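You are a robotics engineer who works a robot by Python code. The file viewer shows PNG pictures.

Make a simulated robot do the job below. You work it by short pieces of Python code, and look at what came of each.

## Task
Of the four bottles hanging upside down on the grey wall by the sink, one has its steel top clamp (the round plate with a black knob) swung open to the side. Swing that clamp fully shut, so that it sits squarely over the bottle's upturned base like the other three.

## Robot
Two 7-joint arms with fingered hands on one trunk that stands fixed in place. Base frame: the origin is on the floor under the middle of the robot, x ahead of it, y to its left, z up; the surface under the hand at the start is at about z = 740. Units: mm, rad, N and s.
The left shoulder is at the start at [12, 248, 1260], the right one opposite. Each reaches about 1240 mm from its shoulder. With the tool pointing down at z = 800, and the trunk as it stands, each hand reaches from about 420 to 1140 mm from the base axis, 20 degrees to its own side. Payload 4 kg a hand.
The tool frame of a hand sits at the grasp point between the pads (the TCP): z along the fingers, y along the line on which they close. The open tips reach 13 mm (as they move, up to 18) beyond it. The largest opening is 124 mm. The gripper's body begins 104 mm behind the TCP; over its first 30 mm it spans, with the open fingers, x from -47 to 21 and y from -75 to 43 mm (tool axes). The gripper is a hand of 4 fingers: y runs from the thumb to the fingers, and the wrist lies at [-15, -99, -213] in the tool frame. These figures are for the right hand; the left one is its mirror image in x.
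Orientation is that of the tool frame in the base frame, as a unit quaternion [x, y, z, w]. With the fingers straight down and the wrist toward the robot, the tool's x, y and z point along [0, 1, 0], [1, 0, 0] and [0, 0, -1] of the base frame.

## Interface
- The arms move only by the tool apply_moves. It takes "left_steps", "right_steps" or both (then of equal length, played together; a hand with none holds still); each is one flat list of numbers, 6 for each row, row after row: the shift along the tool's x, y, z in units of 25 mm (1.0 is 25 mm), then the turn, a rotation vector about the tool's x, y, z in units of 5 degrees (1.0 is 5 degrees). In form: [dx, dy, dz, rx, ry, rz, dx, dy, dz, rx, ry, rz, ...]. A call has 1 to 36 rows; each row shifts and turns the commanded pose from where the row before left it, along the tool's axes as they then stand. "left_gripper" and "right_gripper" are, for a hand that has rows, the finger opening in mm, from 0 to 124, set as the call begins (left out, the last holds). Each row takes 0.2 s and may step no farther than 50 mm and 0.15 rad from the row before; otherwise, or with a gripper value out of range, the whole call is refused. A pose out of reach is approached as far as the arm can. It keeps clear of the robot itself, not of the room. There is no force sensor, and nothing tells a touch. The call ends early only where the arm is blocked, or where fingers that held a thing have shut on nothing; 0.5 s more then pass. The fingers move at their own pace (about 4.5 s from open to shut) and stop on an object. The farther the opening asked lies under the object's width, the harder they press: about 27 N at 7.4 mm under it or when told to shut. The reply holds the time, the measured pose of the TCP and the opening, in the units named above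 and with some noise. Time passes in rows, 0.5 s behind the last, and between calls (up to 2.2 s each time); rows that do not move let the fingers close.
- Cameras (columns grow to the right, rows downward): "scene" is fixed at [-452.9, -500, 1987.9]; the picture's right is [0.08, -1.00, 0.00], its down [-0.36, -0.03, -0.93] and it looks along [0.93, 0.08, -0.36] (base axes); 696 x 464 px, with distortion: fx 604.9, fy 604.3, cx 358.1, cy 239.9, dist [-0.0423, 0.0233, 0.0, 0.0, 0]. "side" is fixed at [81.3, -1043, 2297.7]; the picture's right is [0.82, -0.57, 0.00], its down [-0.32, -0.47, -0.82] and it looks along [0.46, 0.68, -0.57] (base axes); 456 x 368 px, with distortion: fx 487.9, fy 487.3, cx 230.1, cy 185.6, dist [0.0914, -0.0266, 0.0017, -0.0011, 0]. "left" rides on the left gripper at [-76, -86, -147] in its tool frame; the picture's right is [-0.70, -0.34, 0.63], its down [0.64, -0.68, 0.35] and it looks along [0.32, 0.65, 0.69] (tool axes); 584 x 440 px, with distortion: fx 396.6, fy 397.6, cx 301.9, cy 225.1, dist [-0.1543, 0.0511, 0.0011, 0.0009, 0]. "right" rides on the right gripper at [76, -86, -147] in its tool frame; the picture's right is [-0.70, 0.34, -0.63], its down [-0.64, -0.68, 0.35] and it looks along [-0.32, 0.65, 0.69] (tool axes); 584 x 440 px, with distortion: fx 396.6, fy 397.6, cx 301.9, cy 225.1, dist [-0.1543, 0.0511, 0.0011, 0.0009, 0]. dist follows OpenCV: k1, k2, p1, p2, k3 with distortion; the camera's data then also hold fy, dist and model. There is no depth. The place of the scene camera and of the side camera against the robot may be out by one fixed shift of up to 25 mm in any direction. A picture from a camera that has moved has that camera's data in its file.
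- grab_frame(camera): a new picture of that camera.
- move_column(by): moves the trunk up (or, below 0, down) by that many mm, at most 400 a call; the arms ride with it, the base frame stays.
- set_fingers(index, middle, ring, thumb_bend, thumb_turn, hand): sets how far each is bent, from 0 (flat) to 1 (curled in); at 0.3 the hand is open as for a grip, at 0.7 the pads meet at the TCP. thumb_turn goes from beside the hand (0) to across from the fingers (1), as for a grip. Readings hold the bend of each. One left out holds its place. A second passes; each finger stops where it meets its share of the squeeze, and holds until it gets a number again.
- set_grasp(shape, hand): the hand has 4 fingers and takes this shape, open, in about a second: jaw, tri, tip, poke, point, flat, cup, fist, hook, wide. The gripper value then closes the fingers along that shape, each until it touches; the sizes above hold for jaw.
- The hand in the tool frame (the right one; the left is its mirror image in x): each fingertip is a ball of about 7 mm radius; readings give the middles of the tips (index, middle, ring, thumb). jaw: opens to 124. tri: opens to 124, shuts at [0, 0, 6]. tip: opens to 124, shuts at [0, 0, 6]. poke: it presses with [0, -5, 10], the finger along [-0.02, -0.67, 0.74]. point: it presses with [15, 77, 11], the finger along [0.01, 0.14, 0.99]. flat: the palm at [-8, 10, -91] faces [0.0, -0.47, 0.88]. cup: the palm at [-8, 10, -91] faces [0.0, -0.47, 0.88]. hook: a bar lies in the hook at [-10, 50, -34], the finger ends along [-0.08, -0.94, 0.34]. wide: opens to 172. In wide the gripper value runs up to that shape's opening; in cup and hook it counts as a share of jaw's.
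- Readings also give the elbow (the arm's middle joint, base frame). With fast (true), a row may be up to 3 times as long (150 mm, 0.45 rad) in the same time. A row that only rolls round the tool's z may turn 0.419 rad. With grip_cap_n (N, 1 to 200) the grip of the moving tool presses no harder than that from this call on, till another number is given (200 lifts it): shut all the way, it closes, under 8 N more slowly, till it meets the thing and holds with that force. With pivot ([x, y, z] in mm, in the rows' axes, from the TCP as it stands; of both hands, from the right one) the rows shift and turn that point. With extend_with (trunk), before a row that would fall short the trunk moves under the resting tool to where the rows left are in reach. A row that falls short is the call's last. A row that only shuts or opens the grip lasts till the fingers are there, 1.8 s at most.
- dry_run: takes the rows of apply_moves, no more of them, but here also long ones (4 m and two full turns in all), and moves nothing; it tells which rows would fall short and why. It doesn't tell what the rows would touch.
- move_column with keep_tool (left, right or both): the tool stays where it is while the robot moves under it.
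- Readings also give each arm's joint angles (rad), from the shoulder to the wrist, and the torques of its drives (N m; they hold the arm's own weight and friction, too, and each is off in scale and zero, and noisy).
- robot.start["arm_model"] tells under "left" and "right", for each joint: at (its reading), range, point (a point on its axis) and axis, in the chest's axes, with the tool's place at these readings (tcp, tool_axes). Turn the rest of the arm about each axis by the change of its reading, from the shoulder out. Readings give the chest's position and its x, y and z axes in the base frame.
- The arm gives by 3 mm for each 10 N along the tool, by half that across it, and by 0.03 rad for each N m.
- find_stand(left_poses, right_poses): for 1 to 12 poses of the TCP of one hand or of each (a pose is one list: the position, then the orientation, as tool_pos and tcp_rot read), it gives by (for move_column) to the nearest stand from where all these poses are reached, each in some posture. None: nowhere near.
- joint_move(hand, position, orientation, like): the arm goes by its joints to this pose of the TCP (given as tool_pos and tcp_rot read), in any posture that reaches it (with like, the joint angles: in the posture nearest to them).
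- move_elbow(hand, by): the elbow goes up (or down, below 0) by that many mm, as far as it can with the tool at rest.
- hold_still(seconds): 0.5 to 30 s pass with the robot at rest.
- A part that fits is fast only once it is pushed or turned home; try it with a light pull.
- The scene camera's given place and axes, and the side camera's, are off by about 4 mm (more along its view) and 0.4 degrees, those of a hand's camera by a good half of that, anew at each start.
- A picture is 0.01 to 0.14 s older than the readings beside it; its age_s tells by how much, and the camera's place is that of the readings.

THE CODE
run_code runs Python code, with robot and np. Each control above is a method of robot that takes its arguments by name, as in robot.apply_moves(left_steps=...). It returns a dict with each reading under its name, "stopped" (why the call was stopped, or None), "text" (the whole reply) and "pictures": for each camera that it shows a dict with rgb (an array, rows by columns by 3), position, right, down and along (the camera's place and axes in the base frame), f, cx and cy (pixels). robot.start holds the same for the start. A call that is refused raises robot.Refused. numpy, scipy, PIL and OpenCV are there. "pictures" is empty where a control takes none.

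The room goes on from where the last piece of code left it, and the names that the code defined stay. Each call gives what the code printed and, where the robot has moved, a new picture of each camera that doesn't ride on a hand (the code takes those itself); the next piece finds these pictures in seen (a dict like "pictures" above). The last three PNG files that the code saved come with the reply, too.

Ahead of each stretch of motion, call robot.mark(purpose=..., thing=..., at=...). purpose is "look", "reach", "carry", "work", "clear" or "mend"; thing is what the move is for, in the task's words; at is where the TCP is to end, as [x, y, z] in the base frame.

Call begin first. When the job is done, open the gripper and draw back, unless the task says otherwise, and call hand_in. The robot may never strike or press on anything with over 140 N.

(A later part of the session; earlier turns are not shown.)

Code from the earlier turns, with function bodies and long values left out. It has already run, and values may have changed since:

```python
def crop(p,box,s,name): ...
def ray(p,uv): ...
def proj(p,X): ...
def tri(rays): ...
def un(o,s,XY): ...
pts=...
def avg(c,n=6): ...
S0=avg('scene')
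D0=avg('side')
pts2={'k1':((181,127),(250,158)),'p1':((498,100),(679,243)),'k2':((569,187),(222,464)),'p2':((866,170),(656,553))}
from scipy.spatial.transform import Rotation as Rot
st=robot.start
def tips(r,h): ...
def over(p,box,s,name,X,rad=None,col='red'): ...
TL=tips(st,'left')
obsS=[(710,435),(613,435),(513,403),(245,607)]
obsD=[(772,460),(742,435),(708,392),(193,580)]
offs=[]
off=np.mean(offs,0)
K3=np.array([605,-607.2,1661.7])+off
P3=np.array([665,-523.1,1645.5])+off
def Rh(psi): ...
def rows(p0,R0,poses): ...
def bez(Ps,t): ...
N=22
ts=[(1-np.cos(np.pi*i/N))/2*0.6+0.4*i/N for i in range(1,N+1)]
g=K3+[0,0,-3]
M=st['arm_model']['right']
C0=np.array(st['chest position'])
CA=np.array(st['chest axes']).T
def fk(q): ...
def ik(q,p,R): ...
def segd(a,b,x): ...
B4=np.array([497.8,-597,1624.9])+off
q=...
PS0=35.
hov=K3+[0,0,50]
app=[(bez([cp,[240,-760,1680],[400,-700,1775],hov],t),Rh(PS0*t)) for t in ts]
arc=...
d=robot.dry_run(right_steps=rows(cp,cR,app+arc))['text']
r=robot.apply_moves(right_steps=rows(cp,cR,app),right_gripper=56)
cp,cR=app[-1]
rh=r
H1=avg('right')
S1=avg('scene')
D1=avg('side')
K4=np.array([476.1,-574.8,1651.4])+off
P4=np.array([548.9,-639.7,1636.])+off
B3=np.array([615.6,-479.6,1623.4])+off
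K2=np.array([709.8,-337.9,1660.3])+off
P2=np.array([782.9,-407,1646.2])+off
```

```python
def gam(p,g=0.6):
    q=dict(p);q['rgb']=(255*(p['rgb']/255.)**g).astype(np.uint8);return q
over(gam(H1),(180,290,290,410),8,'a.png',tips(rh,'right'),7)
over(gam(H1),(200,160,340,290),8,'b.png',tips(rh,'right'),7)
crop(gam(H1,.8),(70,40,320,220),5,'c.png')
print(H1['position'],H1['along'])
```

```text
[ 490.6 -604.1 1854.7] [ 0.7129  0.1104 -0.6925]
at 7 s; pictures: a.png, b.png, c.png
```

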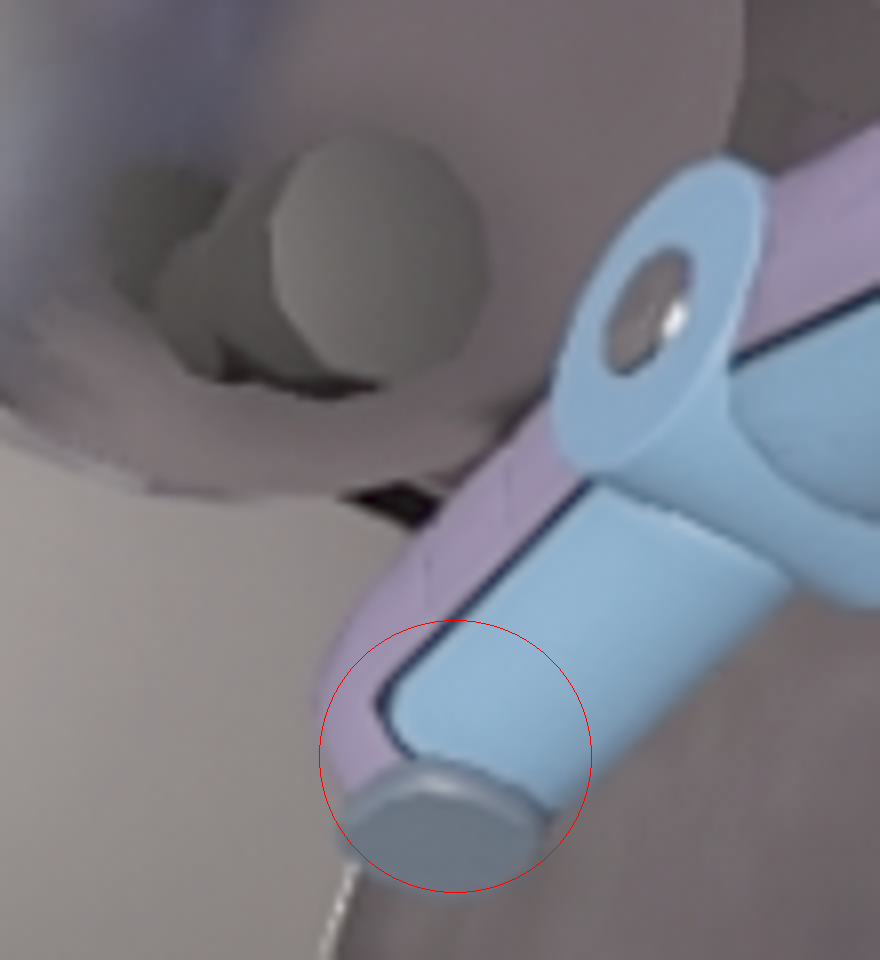

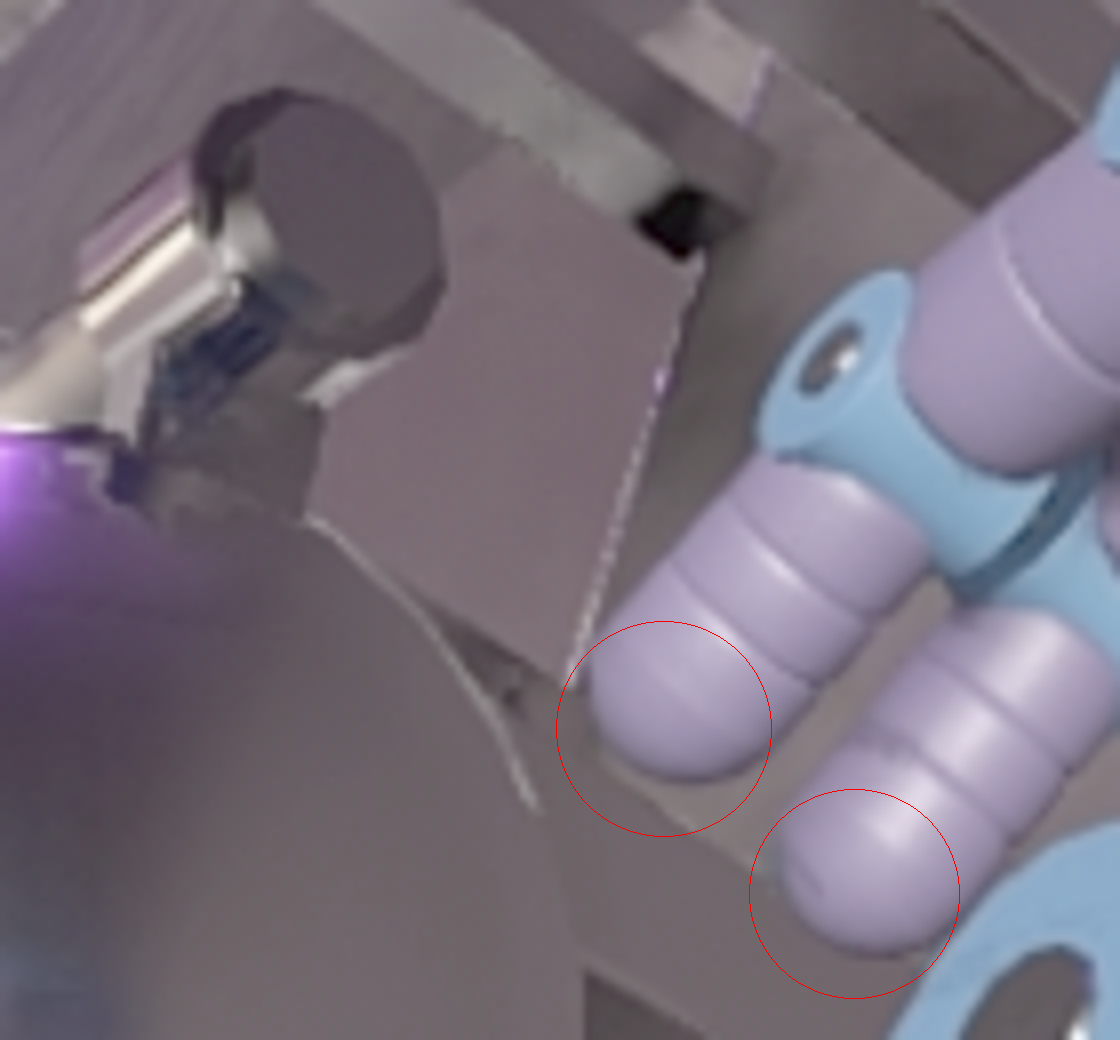

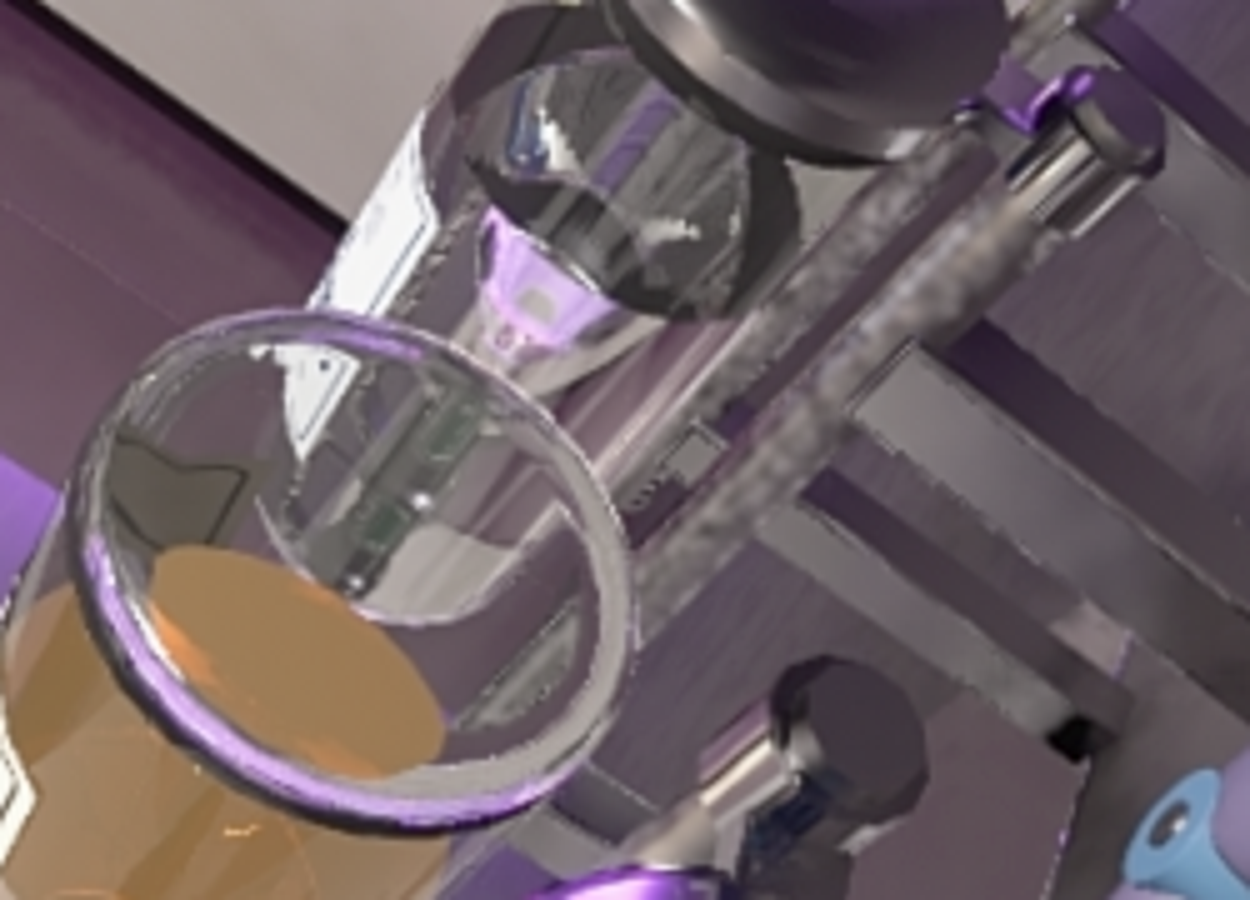

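```python
from scipy.optimize import least_squares
rs=[robot.grab_frame(camera='right') for _ in range(1)]
print(rs[0].keys())
TR=tips(rh,'right');TR0=tips(st,'right')
cams={'S':S0,'D':D0,'H':H1}
obs=[]
for k in ['k3','p3','k4','p4','b3']:
    obs+=[('S',k,un((340,160),6,pts[k][0]),.5),('D',k,un((240,200),7,pts[k][1]),.5)]
for k in ['k2','p2','p1','k1']:
    obs+=[('S',k,un((255,160),8,pts2[k][0]),.5),('D',k,un((260,135),10,pts2[k][1]),.5)]
obs+=[('H','k3',un((180,290),8,(380,257)),.7),('H','p3',un((200,160),8,(324,220)),1),('H','p2',un((70,40),5,(1118,115)),1),('H','b3',un((70,40),5,(358,552)),2),('H','p4',un((0,0),2,(274,868)),2.5),
('H',TR[0],un((200,160),8,(692,678)),1.5),('H',TR[1],un((200,160),8,(882,853)),1.5),('H',TR[3],un((180,290),8,(445,715)),4)]
for i,a in zip([0,1,3],[(407,352),(470,343),(645,422)]): obs.append(('S',TR[i],un((400,130),8,a),.6))
for i,a in zip([1,3],[(650,440),(541,660)]): obs.append(('D',TR[i],un((270,190),9,a),.7))
for t,a,b in zip(TL,obsS,obsD): obs+=[('S',t,un((50,100),10,a),1.2),('D',t,un((60,60),10,b),1.2)]
for t,a in zip(TR0,[(176,482),(305,486)]): obs.append(('S',t,un((570,350),10,a),1.2))
names=['k3','p3','k4','p4','b3','k2','p2','p1','k1']
X0=np.array([K3,P3,K4,P4,B3,K2,P2,[902,-301,1627],[821,-224,1640]])
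def pert(p,v):
    q=dict(p);R=Rot.from_rotvec(v[3:]);q['position']=p['position']+v[:3]
    for k in ['right','down','along']: q[k]=R.apply(p[k])
    return q
def unpack(x):
    sh=np.r_[x[18:21],0,0,0]
    return {'S':pert(S0,x[:6]+sh),'D':pert(D0,x[6:12]+sh),'H':pert(H1,x[12:18])},dict(zip(names,x[21:].reshape(-1,3)))
def res(x):
    C,X=unpack(x);e=[]
    for c,k,uv,s in obs: e+=list((proj(C[c],X[k] if isinstance(k,str) else k)[0]-uv)/s)
    sg=np.r_[[3]*3,[.006]*3,[3]*3,[.006]*3,[1.7]*3,[.0035]*3,[15]*3]
    return np.r_[e,x[:21]/sg]
sol=least_squares(res,np.r_[np.zeros(18),off,X0.ravel()],x_scale='jac',diff_step=None)
C,X=unpack(sol.x);print(np.round(sol.x[:21],4),sol.cost,np.abs(sol.fun).max())
for k in names: print(k,np.round(X[k],1))
def pol(a,b): d=X[a]-X[b];return round(np.hypot(*d[:2]),1),round(np.degrees(np.arctan2(d[1],d[0]))%360,1)
for a,b in [('k3','p3'),('b3','p3'),('k4','p4'),('k2','p2'),('k1','p1'),('p1','p4'),('p2','p3'),('p3','p4')]: print(a,b,pol(a,b))
```

```text
dict_keys(['stopped', 'text', 'taken', 'pictures'])
[-1.6915e+00  1.6000e-01 -1.2149e+00  2.1000e-03  1.7000e-03 -5.6000e-03
  1.7051e+00 -3.8160e-01  1.1183e+00 -3.5000e-03  1.1000e-03  7.0000e-04
 -5.4320e-01 -1.6908e+00 -2.3902e+00  0.0000e+00  3.0000e-04 -1.5000e-03
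  3.3860e-01 -5.5403e+00 -2.4200e+00] 16.897559284254108 1.6364187795857106
k3 [ 606.9 -615.7 1656.2]
p3 [ 664.6 -533.4 1640.9]
k4 [ 476.9 -583.6 1646.4]
p4 [ 548.4 -649.4 1631.4]
b3 [ 614.4 -489.1 1619.2]
k2 [ 709.  -348.2 1656.2]
p2 [ 781.5 -417.4 1642.1]
p1 [ 900.2 -302.7 1627.2]
k1 [ 820.1 -225.8 1640.1]
k3 p3 (np.float64(100.5), np.float64(234.9))
b3 p3 (np.float64(67.0), np.float64(138.6))
k4 p4 (np.float64(97.2), np.float64(137.4))
k2 p2 (np.float64(100.3), np.float64(136.3))
k1 p1 (np.float64(111.0), np.float64(136.2))
p1 p4 (np.float64(493.9), np.float64(44.6))
p2 p3 (np.float64(164.6), np.float64(44.8))
p3 p4 (np.float64(164.1), np.float64(44.9))
at 7 s; pictures: none, as the robot has not moved
```

```python
bias=np.array(rh['right_tool_pos'])-cp
g=X['k3']+[0,0,-2.5]
robot.mark(purpose='reach',thing='black knob of the open top clamp',at=[float(v) for v in g])
gc=g-bias
dn=[(cp+(gc-cp)*t,cR) for t in [.15,.38,.62,.82,.95,1]]
r=robot.apply_moves(right_steps=rows(cp,cR,dn),right_gripper=32)
cp,cR=dn[-1];rg=r
def show(r): print({k:v for k,v in r.items() if k.startswith('right') or k in('stopped','time_s')})
show(r)
H2=avg('right');S2=avg('scene');D2=avg('side')
crop(gam(H2),(150,170,400,400),4,'a.png')
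crop(gam(S2),(420,160,510,240),10,'b.png')
crop(gam(D2),(290,225,370,305),10,'c.png')
```

```text
{'stopped': None, 'time_s': 8.1, 'right_tool_pos': [606.4, -614.1, 1655.2], 'right_tcp_rot': [0.463, 0.886, -0.001, 0.001], 'right_finger_gap': 31.0, 'right_shape': 'tri', 'right_bend': [0.6, 0.6, 0.95, 0.6, 1.0], 'right_fingertips': [[9.2, 21.5, 4.5], [-9.0, 23.0, 3.2], [-23.7, -9.1, -66.8], [0.4, -22.6, 6.9]], 'right_joint angles': [-0.295, 2.265, 0.766, 1.016, 2.396, -1.627, -0.518], 'right_joint torques': [23.62, 31.85, 10.44, -5.75, 0.42, 0.57, 0.04], 'right_elbow': [142.6, -632.2, 1588.3], "right joints allow a turn about the tool's z of": [2.269, -0.698]}
at 8 s; pictures: scene, side, a.png, b.png, c.png
```

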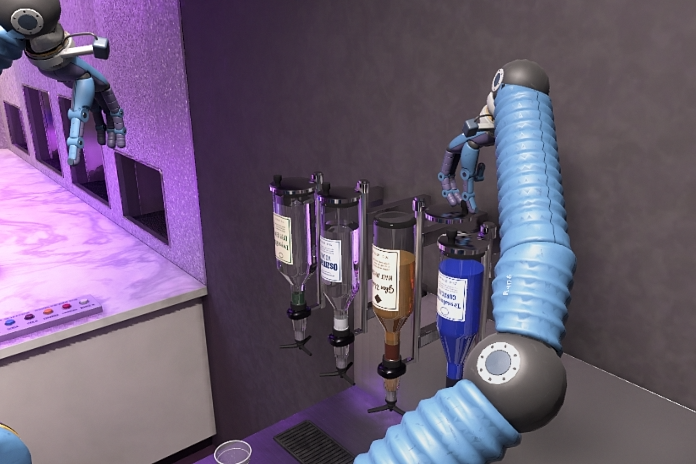

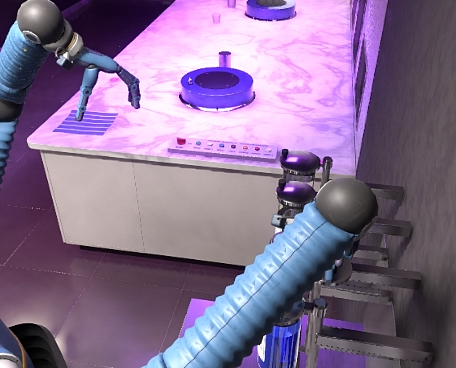

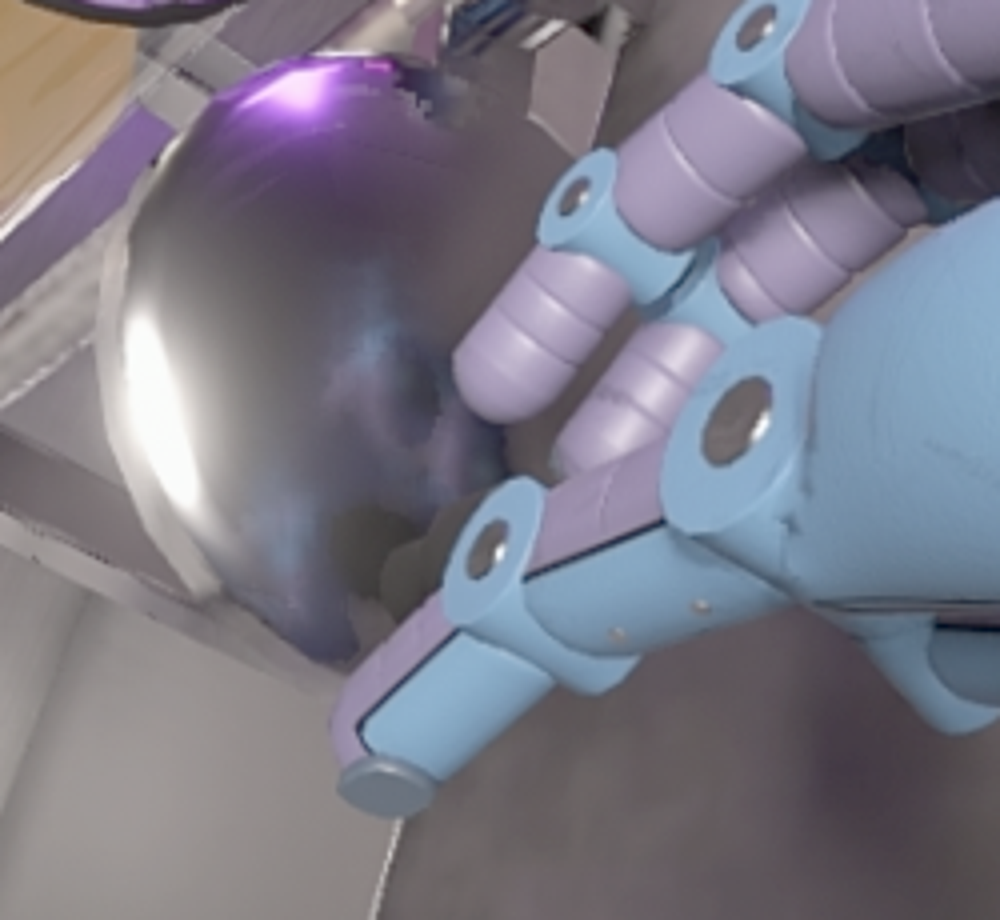

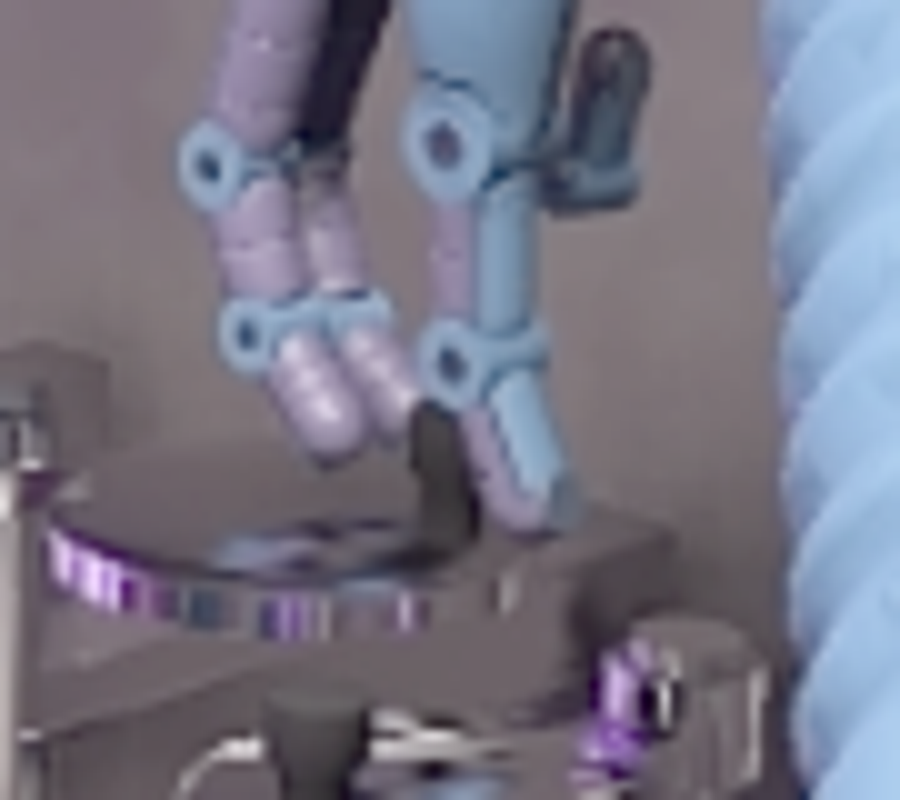

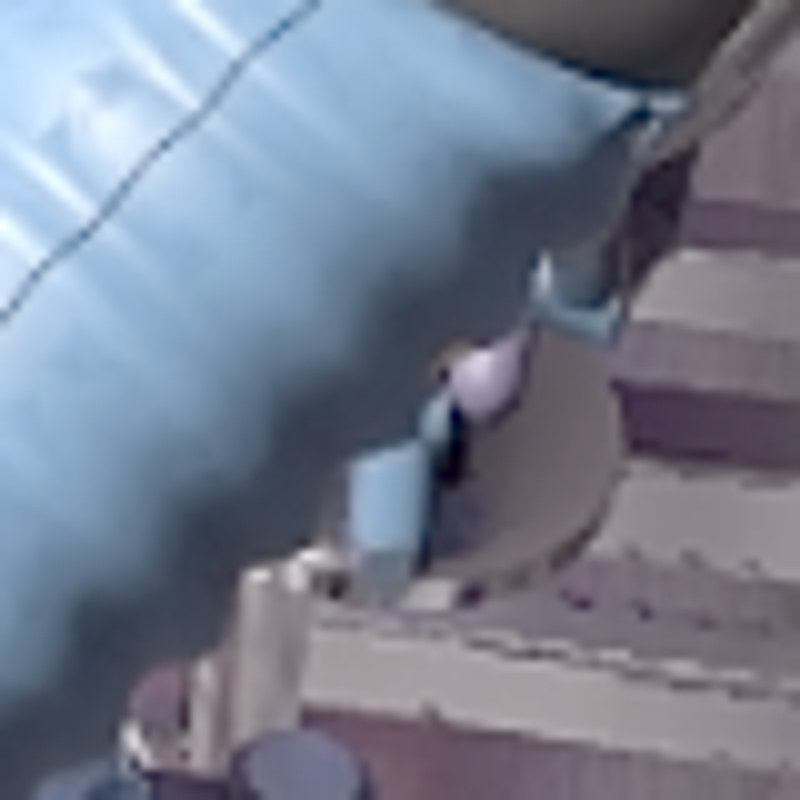

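```python
r=robot.apply_moves(right_steps=[0]*6,right_gripper=0,grip_cap_n=18)
show(r);rc=r
H3=avg('right');S3=avg('scene');D3=avg('side')
crop(gam(H3),(0,0,584,440),2,'a.png')
crop(gam(S3),(420,160,510,240),10,'b.png')
crop(gam(H2),(0,0,584,440),2,'c.png')
```

```text
{'stopped': None, 'time_s': 10.2, 'right_tool_pos': [604.6, -614.7, 1655.0], 'right_tcp_rot': [0.463, 0.886, 0.001, 0.001], 'right_finger_gap': 11.9, 'right_shape': 'tri', 'right_bend': [0.7, 0.69, 0.99, 0.63, 1.0], 'right_fingertips': [[9.5, 6.6, 3.9], [-9.8, 8.8, 3.5], [-24.0, -9.2, -74.2], [0.6, -17.2, 8.5]], 'right_joint angles': [-0.295, 2.265, 0.766, 1.016, 2.396, -1.625, -0.518], 'right_joint torques': [21.48, 31.87, 10.03, -5.44, 0.35, 1.08, -0.01], 'right_elbow': [139.4, -633.7, 1586.6], "right joints allow a turn about the tool's z of": [2.269, -0.698]}
at 10 s; pictures: scene, side, a.png, b.png, c.png
```

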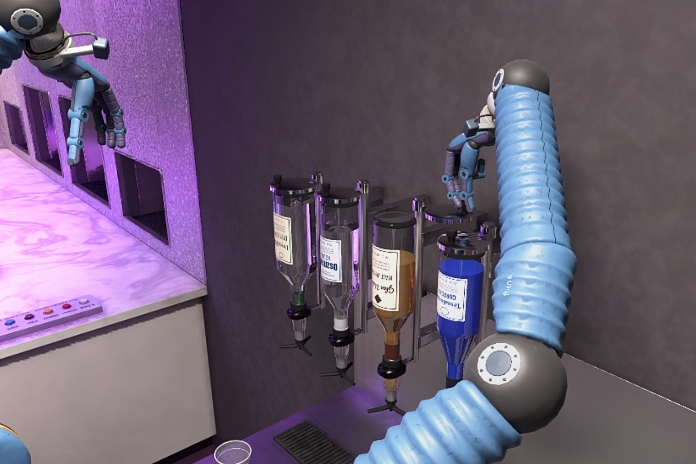

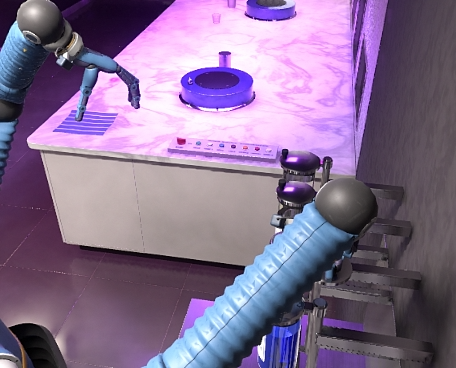

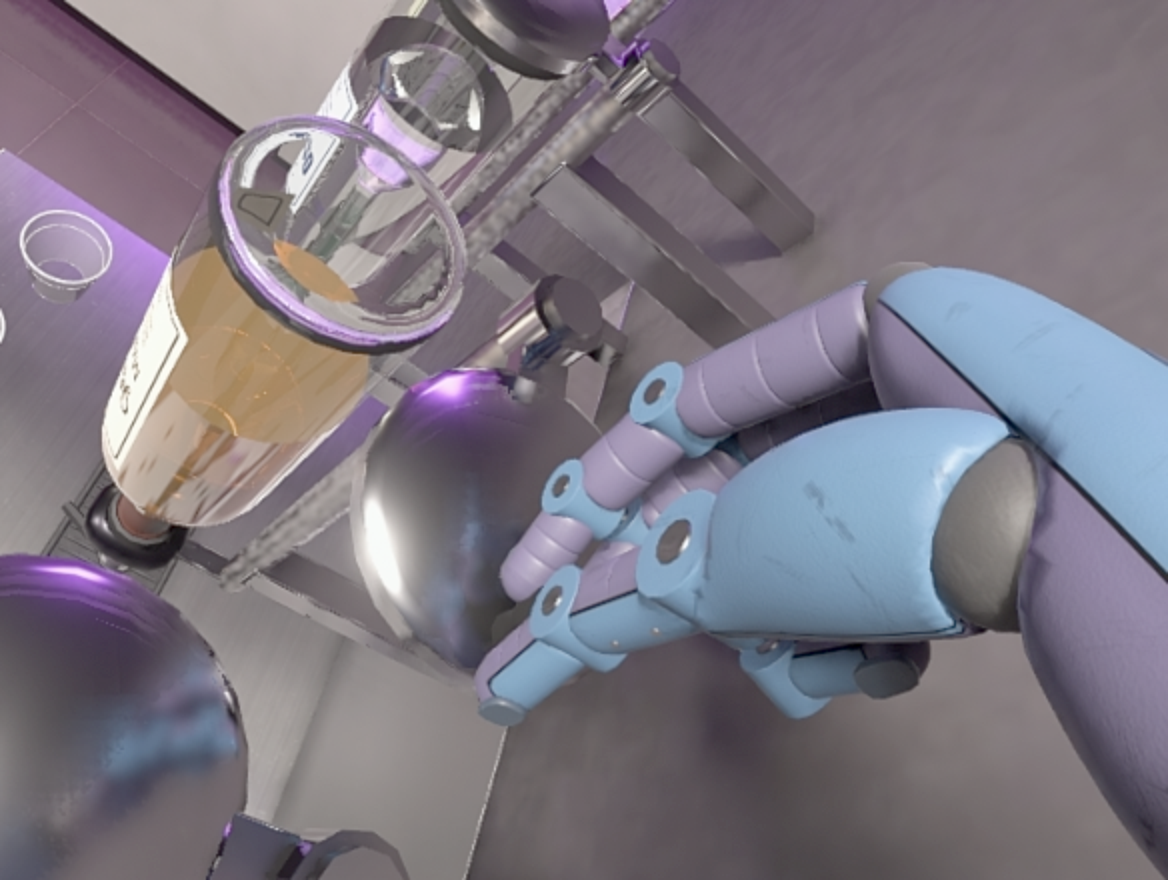

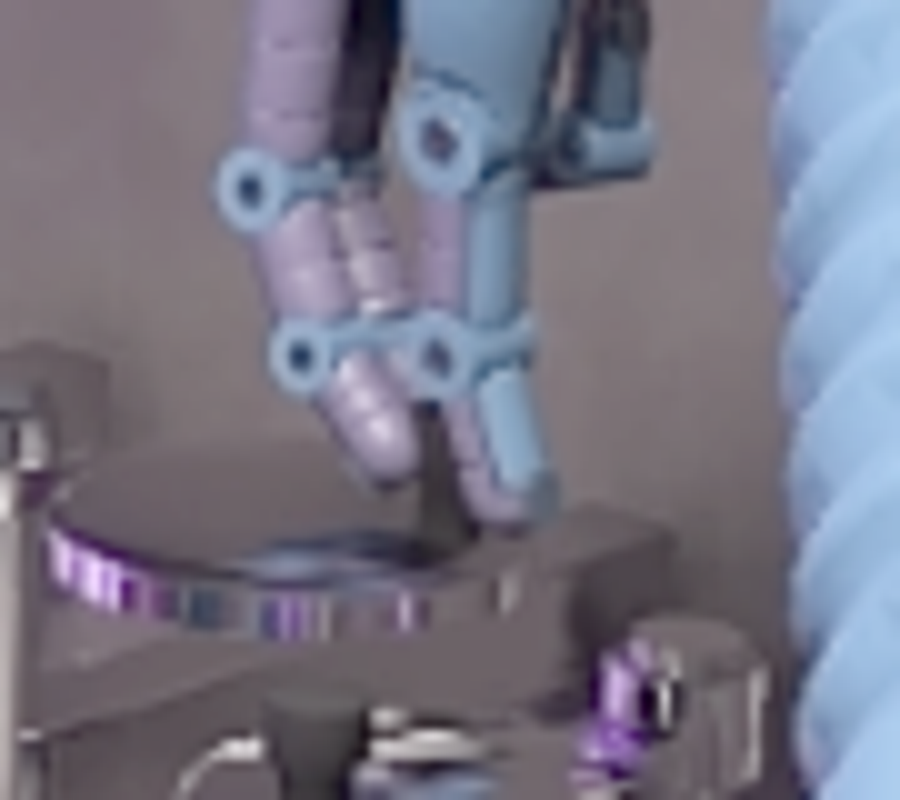

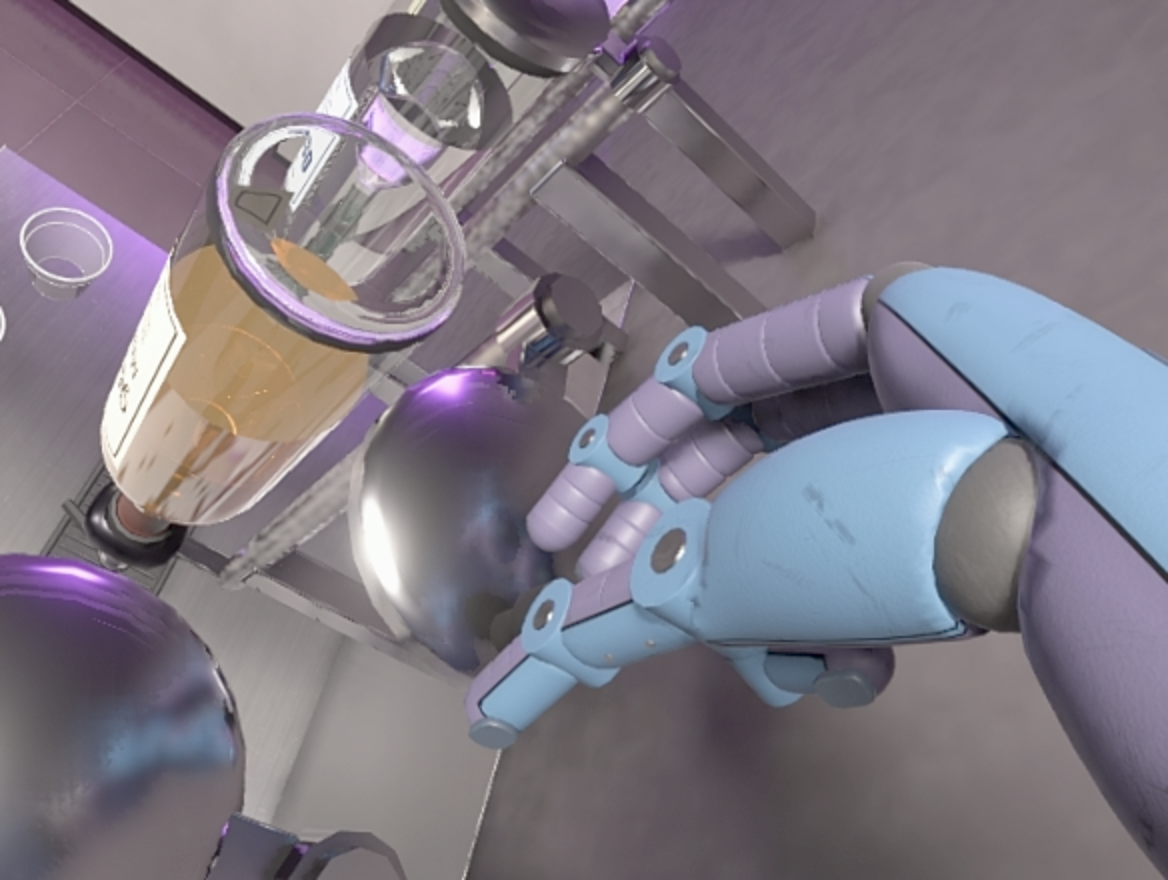

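```python
obs2=obs+[('H2','p3',un((0,0),2,(572,308)),1.2),('H2','p2',un((0,0),2,(661,59)),1.2),('H3','p3',un((0,0),2,(573,311)),1.2),('H3','p2',un((0,0),2,(661,61)),1.2),('H3','b3',un((0,0),2,(343,222)),2.5),
 ('H3',tips(rc,'right')[0],un((0,0),2,(526,574)),1.5),('H2',tips(rg,'right')[0],un((150,170),4,(505,371)),1.5),
 ('S',tips(rg,'right')[0],un((420,160),10,(328,428)),.6),('S',tips(rc,'right')[0],un((420,160),10,(385,450)),.6),('S',tips(rg,'right')[3],un((420,160),10,(530,495)),.7),('S',tips(rc,'right')[3],un((420,160),10,(505,490)),.7)]
kg=np.array(rc['right_tool_pos'])+Rh(35).apply([-1.5,-2.5,0])
def res2(x):
    C,X=unpack(x);C['H2']=pert(H2,x[12:18]);C['H3']=pert(H3,x[12:18]);e=[]
    for c,k,uv,s in obs2: e+=list((proj(C[c],X[k] if isinstance(k,str) else k)[0]-uv)/s)
    sg=np.r_[[3]*3,[.006]*3,[3]*3,[.006]*3,[1.7]*3,[.0035]*3,[15]*3]
    return np.r_[e,x[:21]/sg,(X['k3']-kg)[:2]/1.0]
sol2=least_squares(res2,sol.x,x_scale='jac')
C,X=unpack(sol2.x);print(np.round(sol2.x[:21],4),sol2.cost,np.abs(sol2.fun).max(),kg)
for k in names: print(k,np.round(X[k],1))
for a,b in [('k3','p3'),('b3','p3'),('k4','p4'),('k2','p2'),('k1','p1'),('p1','p4')]: print(a,b,pol(a,b))
print(cp,H2['position'],H3['position'])
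```

```text
[-1.6984e+00  3.2030e-01 -1.3304e+00  1.4000e-03  3.0000e-04 -6.1000e-03
  1.7076e+00 -5.1850e-01  1.1980e+00 -3.2000e-03  4.0000e-04  8.0000e-04
 -6.9060e-01 -2.2599e+00 -1.8806e+00  8.0000e-04  1.1000e-03 -1.6000e-03
  2.3460e-01 -4.9522e+00 -3.3045e+00] 29.564903387092443 1.8580630212680944 [ 603.41248454 -617.36266916 1655.        ]
k3 [ 605.3 -616.1 1658.2]
p3 [ 664.3 -533.6 1641.9]
k4 [ 476.7 -583.5 1646.9]
p4 [ 548.  -649.3 1632.2]
b3 [ 613.3 -489.3 1620.1]
k2 [ 708.5 -348.3 1656.9]
p2 [ 780.8 -417.7 1643. ]
p1 [ 899.4 -303.  1628.3]
k1 [ 819.5 -226.1 1641. ]
k3 p3 (np.float64(101.4), np.float64(234.4))
b3 p3 (np.float64(67.6), np.float64(139.0))
k4 p4 (np.float64(97.0), np.float64(137.3))
k2 p2 (np.float64(100.2), np.float64(136.2))
k1 p1 (np.float64(110.9), np.float64(136.1))
p1 p4 (np.float64(493.4), np.float64(44.6))
[ 605.99415471 -616.28705988 1655.61122659] [ 491.5 -601.  1802.8] [ 490.3 -602.  1801.8]
at 10 s; pictures: none, as the robot has not moved
```

```python
piv=np.array([663.0,-535.2,0]);c0,R0=cp.copy(),cR
def at(a):
    Rz=Rot.from_euler('z',-a,degrees=True);return piv+Rz.apply(c0-piv),Rz*R0
steps=np.array([2,4,6,7,7,7,7,7,7,7,7,7,6,5,3,1.]);A=np.cumsum(steps);print(A[-1])
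sw=[at(a) for a in A]
print(robot.dry_run(right_steps=rows(cp,cR,sw+[at(96),at(103)]))['text'])
robot.mark(purpose='work',thing='open top clamp, swung shut over the bottle',at=[float(v) for v in at(100)[0]])
r=robot.apply_moves(right_steps=rows(cp,cR,sw));cp,cR=sw[-1];show(r);r90=r;print(cp,cR.as_quat())
H4=avg('right');S4=avg('scene');D4=avg('side')
crop(gam(H4),(0,0,584,440),2,'a.png')
crop(gam(S4),(350,160,450,250),10,'b.png')
crop(gam(D4),(250,200,350,300),9,'c.png')
```

```text
90.0
every row is in reach
right fingertips at the last pose, as now bent (base frame): [[608.0, -462.0, 1653.0], [592.0, -472.0, 1653.0], [572.0, -461.0, 1731.0], [591.0, -445.0, 1649.0]]
{'stopped': None, 'time_s': 13.9, 'right_tool_pos': [581.6, -478.3, 1655.8], 'right_tcp_rot': [0.954, 0.3, 0.001, 0.003], 'right_finger_gap': 11.7, 'right_shape': 'tri', 'right_bend': [0.7, 0.68, 1.0, 0.63, 1.0], 'right_fingertips': [[8.7, 6.4, 5.4], [-9.5, 8.8, 4.8], [-23.6, -6.1, -80.1], [-0.1, -16.2, 8.1]], 'right_joint angles': [-0.112, 2.485, 0.604, 1.433, 1.845, -1.728, 1.187], 'right_joint torques': [18.15, 20.88, 8.97, -9.75, 0.2, 0.27, -0.07], 'right_elbow': [94.5, -548.0, 1676.6], "right joints allow a turn about the tool's z of": [0.524, -2.618]}
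[ 581.91294012 -478.19415471 1655.61122659] [0.95371695 0.3007058  0.         0.        ]
at 14 s; pictures: scene, side, a.png, b.png, c.png
```

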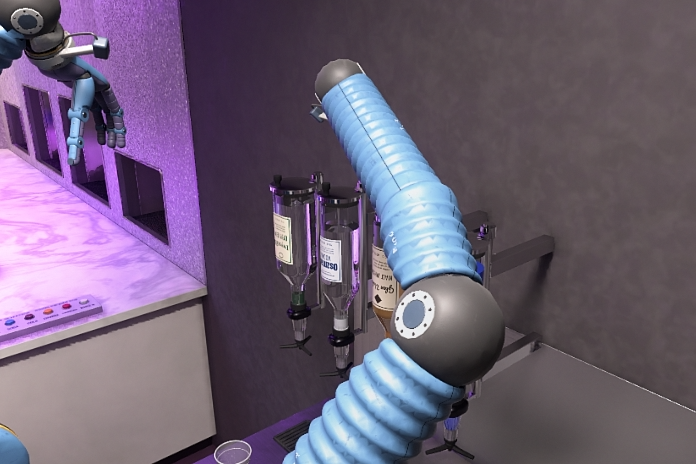

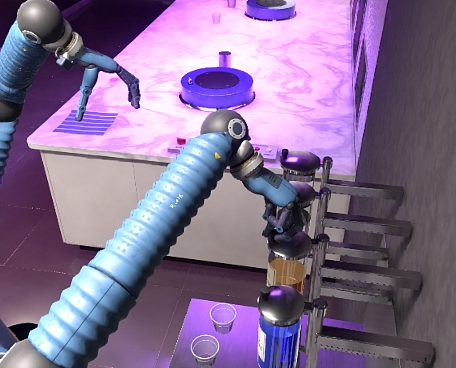

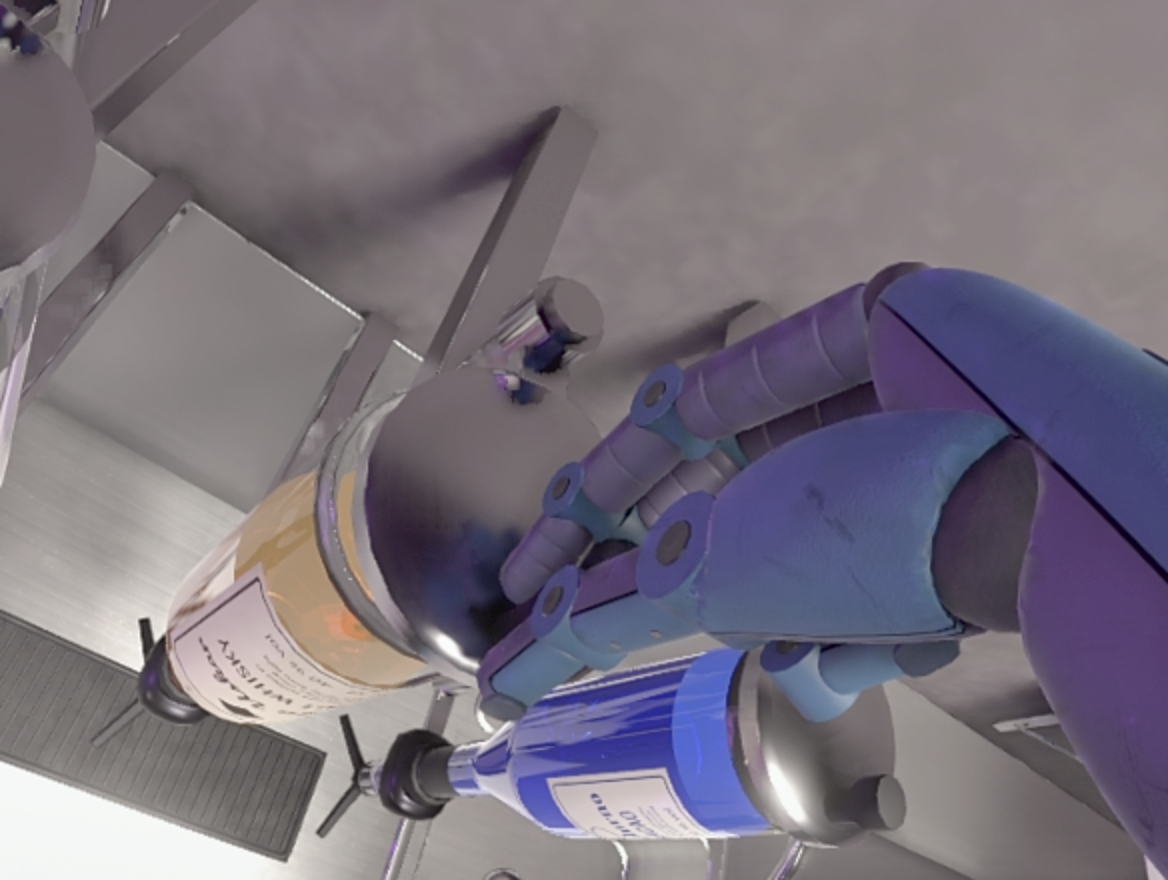

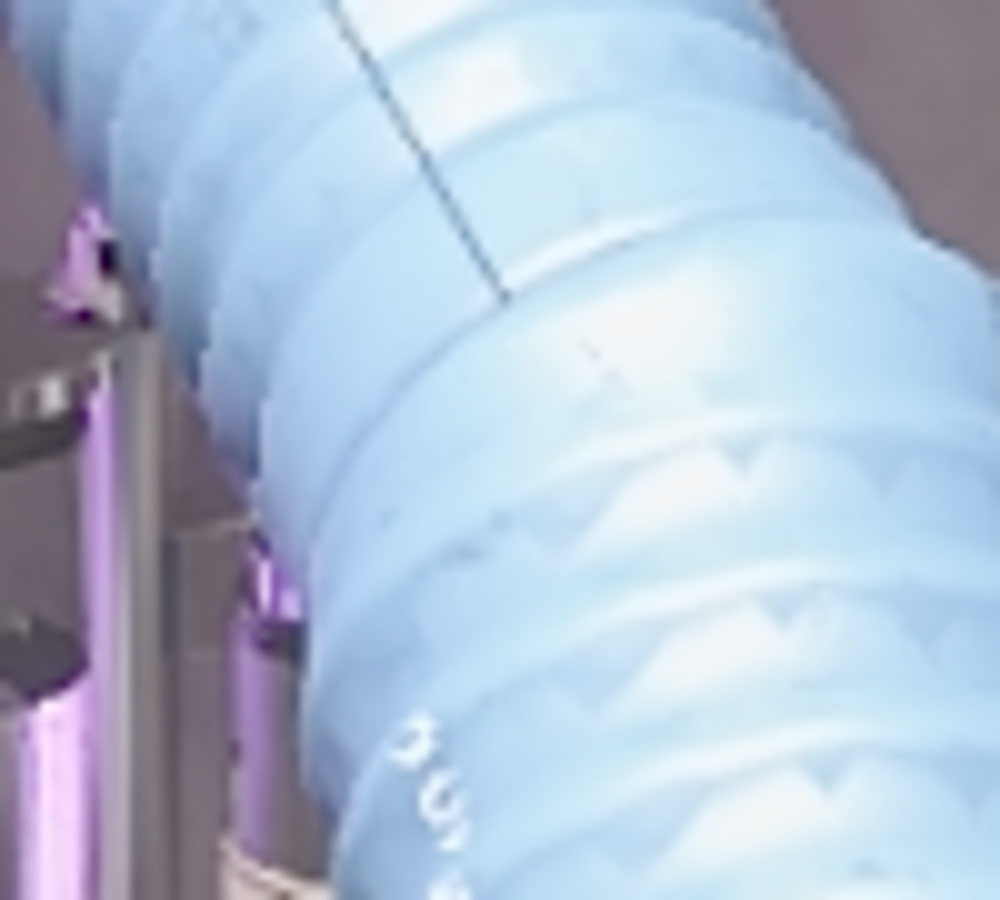

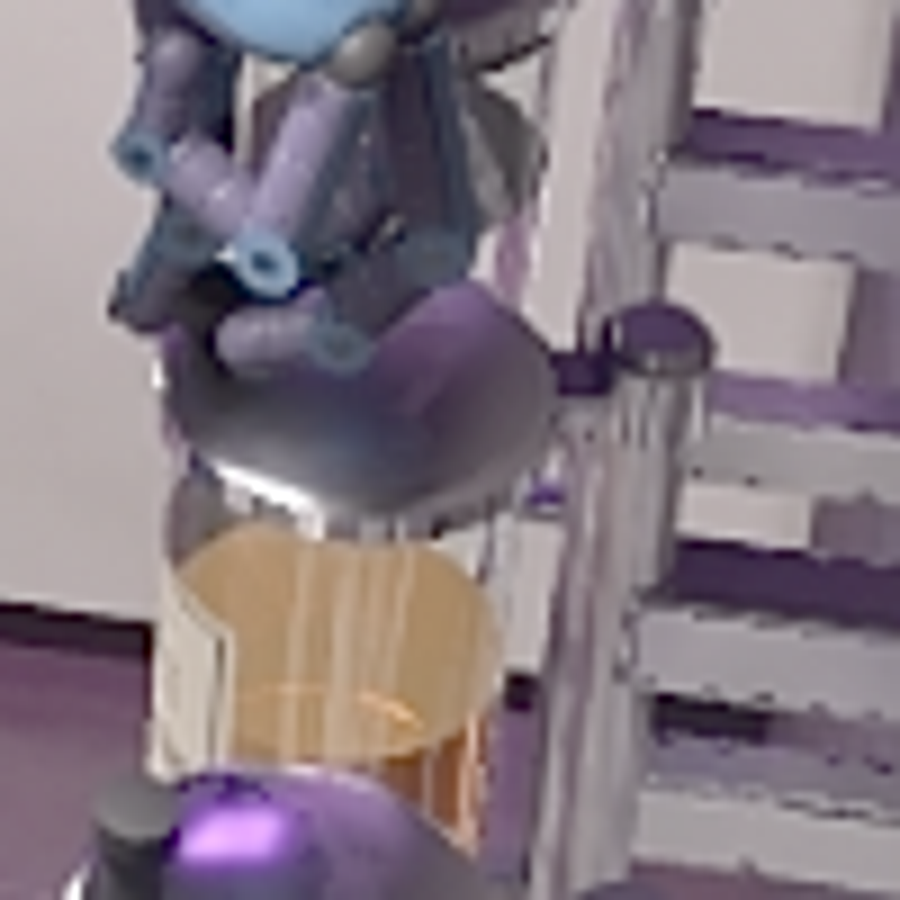

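```python
hc=sol2.x[12:18]
def onz(p,uv,z):
    o,d=ray(p,uv);return o+d*(z-o[2])/d[2]
h1,h3,h4=pert(H1,hc),pert(H3,hc),pert(H4,hc)
a,b=onz(h4,un((0,0),2,(190,204)),1350),onz(h4,un((0,0),2,(421,359)),1350);print('wall dir',np.degrees(np.arctan2(*(a-b)[1::-1])))
print('post',tri([ray(h3,un((0,0),2,(573,311))),ray(h4,un((0,0),2,(574,310))),ray(h1,un((200,160),8,(324,220)))]))
print('post raw',tri([ray(H3,un((0,0),2,(573,311))),ray(H4,un((0,0),2,(574,310))),ray(H1,un((200,160),8,(324,220)))]))
def circ(Q):
    Q=np.array(Q)[:,:2];s=np.linalg.lstsq(np.c_[2*Q,np.ones(len(Q))],(Q**2).sum(1),rcond=None)[0];R=np.sqrt(s[2]+s[:2]@s[:2]);return s[:2],R,np.std(np.linalg.norm(Q-s[:2],axis=1))
brim=[(290,308),(180,340),(90,440),(66,530),(90,640),(180,750),(300,815),(430,834),(550,795),(620,700),(638,610),(600,480),(520,390),(410,328)]
for z in (1613,1617,1620):
    c,R,e=circ([onz(h1,un((70,40),5,q),z) for q in brim]);d=c-X['p3'][:2];print('bottle',z,c,R,e,np.hypot(*d),np.degrees(np.arctan2(d[1],d[0])))
crop(gam(H4,.8),(140,120,330,360),5,'a.png')
crop(gam(H1,.7),(130,160,290,365),5,'b.png')
```

```text
wall dir 45.1291786495238
post (array([ 660.0891998 , -536.32684202, 1646.42948031]), [np.float64(0.7309850764929633), np.float64(0.9267812141121856), np.float64(0.20475531344171125)])
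post raw (array([ 661.02065433, -533.9467933 , 1648.45392503]), [np.float64(0.8687758616480464), np.float64(1.1629812456411968), np.float64(0.2973358813222104)])
bottle 1613 [ 617.77803532 -487.06922484] 41.62888512833343 0.7662108380083226 65.78640095556247 134.99483528654213
bottle 1617 [ 615.64528599 -489.0589006 ] 40.93454784156977 0.7534310397333859 65.95175815624009 137.52807852219806
bottle 1620 [ 614.04572399 -490.55115742] 40.41379487649993 0.743846191027172 66.15994479174599 139.41701050095858
at 14 s; pictures: a.png, b.png
```

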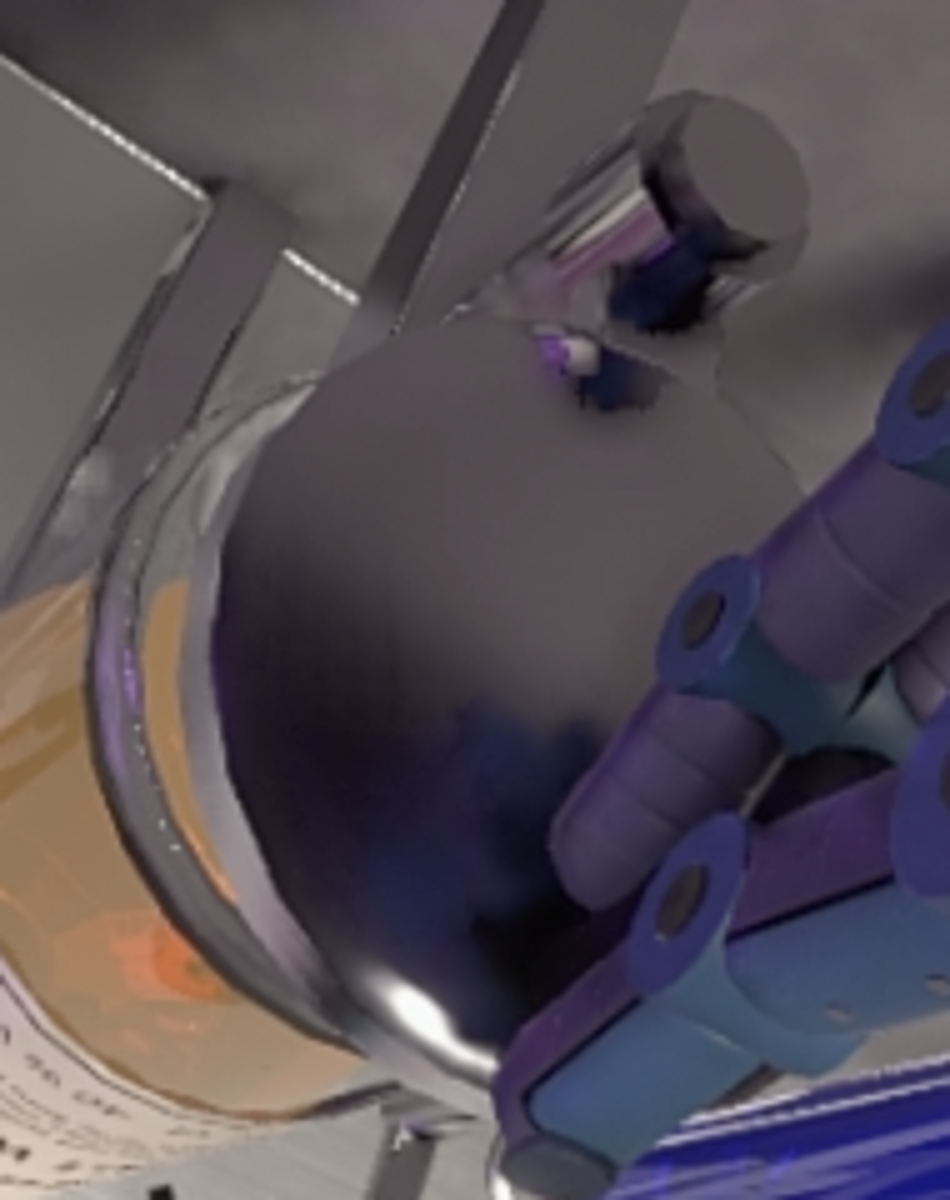

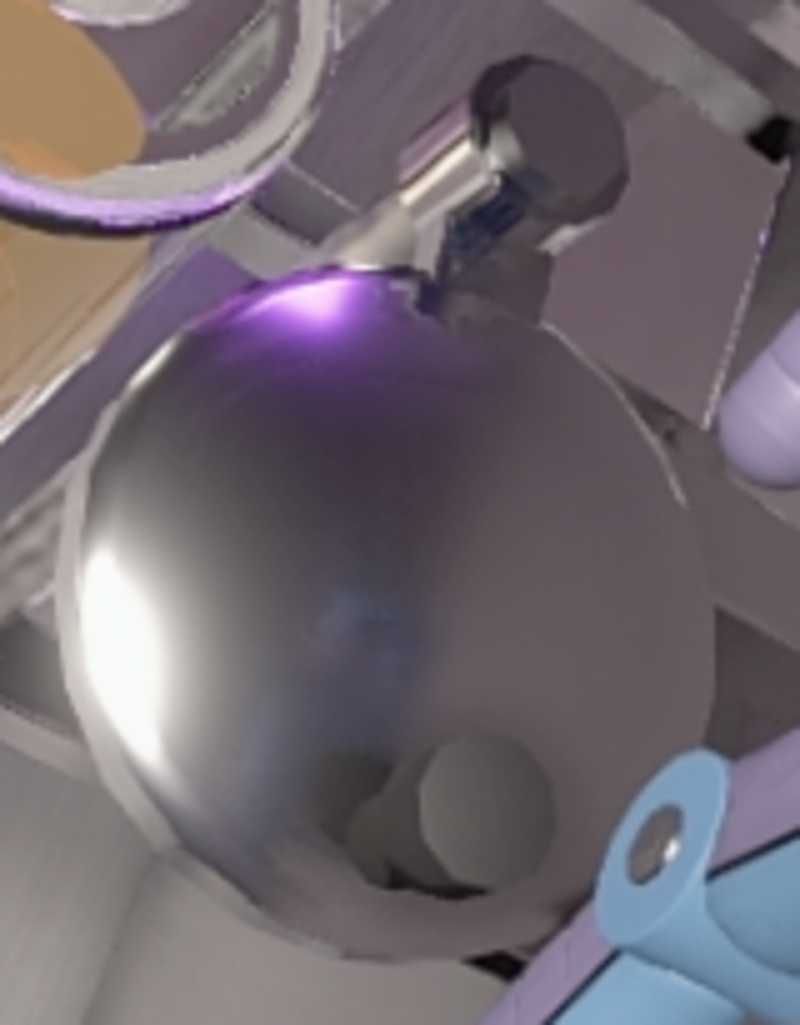

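```python
sw=[at(a) for a in [92,95,97.5,99.3,100.6,101.5]]
robot.mark(purpose='work',thing='top clamp, pressed fully shut',at=[float(v) for v in sw[-1][0]])
r=robot.apply_moves(right_steps=rows(cp,cR,sw));cp,cR=sw[-1];show(r);r101=r;print(cp,cR.as_quat())
H5=avg('right');S5=avg('scene');D5=avg('side')
crop(gam(H5),(0,0,584,440),2,'a.png')
crop(gam(H5,.8),(140,120,330,360),5,'b.png')
crop(gam(D5),(250,200,350,330),8,'c.png')
```

```text
{'stopped': None, 'time_s': 15.4, 'right_tool_pos': [593.9, -462.7, 1655.7], 'right_tcp_rot': [0.979, 0.204, 0.0, 0.003], 'right_finger_gap': 11.3, 'right_shape': 'tri', 'right_bend': [0.7, 0.68, 1.0, 0.63, 1.0], 'right_fingertips': [[9.2, 5.9, 4.6], [-7.4, 9.1, 5.5], [-23.6, -6.1, -80.1], [-1.4, -16.0, 8.5]], 'right_joint angles': [-0.173, 2.531, 0.637, 1.388, 1.82, -1.836, 1.356], 'right_joint torques': [20.27, 21.12, 10.15, -10.97, -0.01, 1.44, 0.28], 'right_elbow': [120.2, -529.4, 1686.9], "right joints allow a turn about the tool's z of": [0.175, -2.793]}
[ 594.90592442 -463.17240426 1655.61122659] [0.97904547 0.20364175 0.         0.        ]
at 15 s; pictures: scene, side, a.png, b.png, c.png
```

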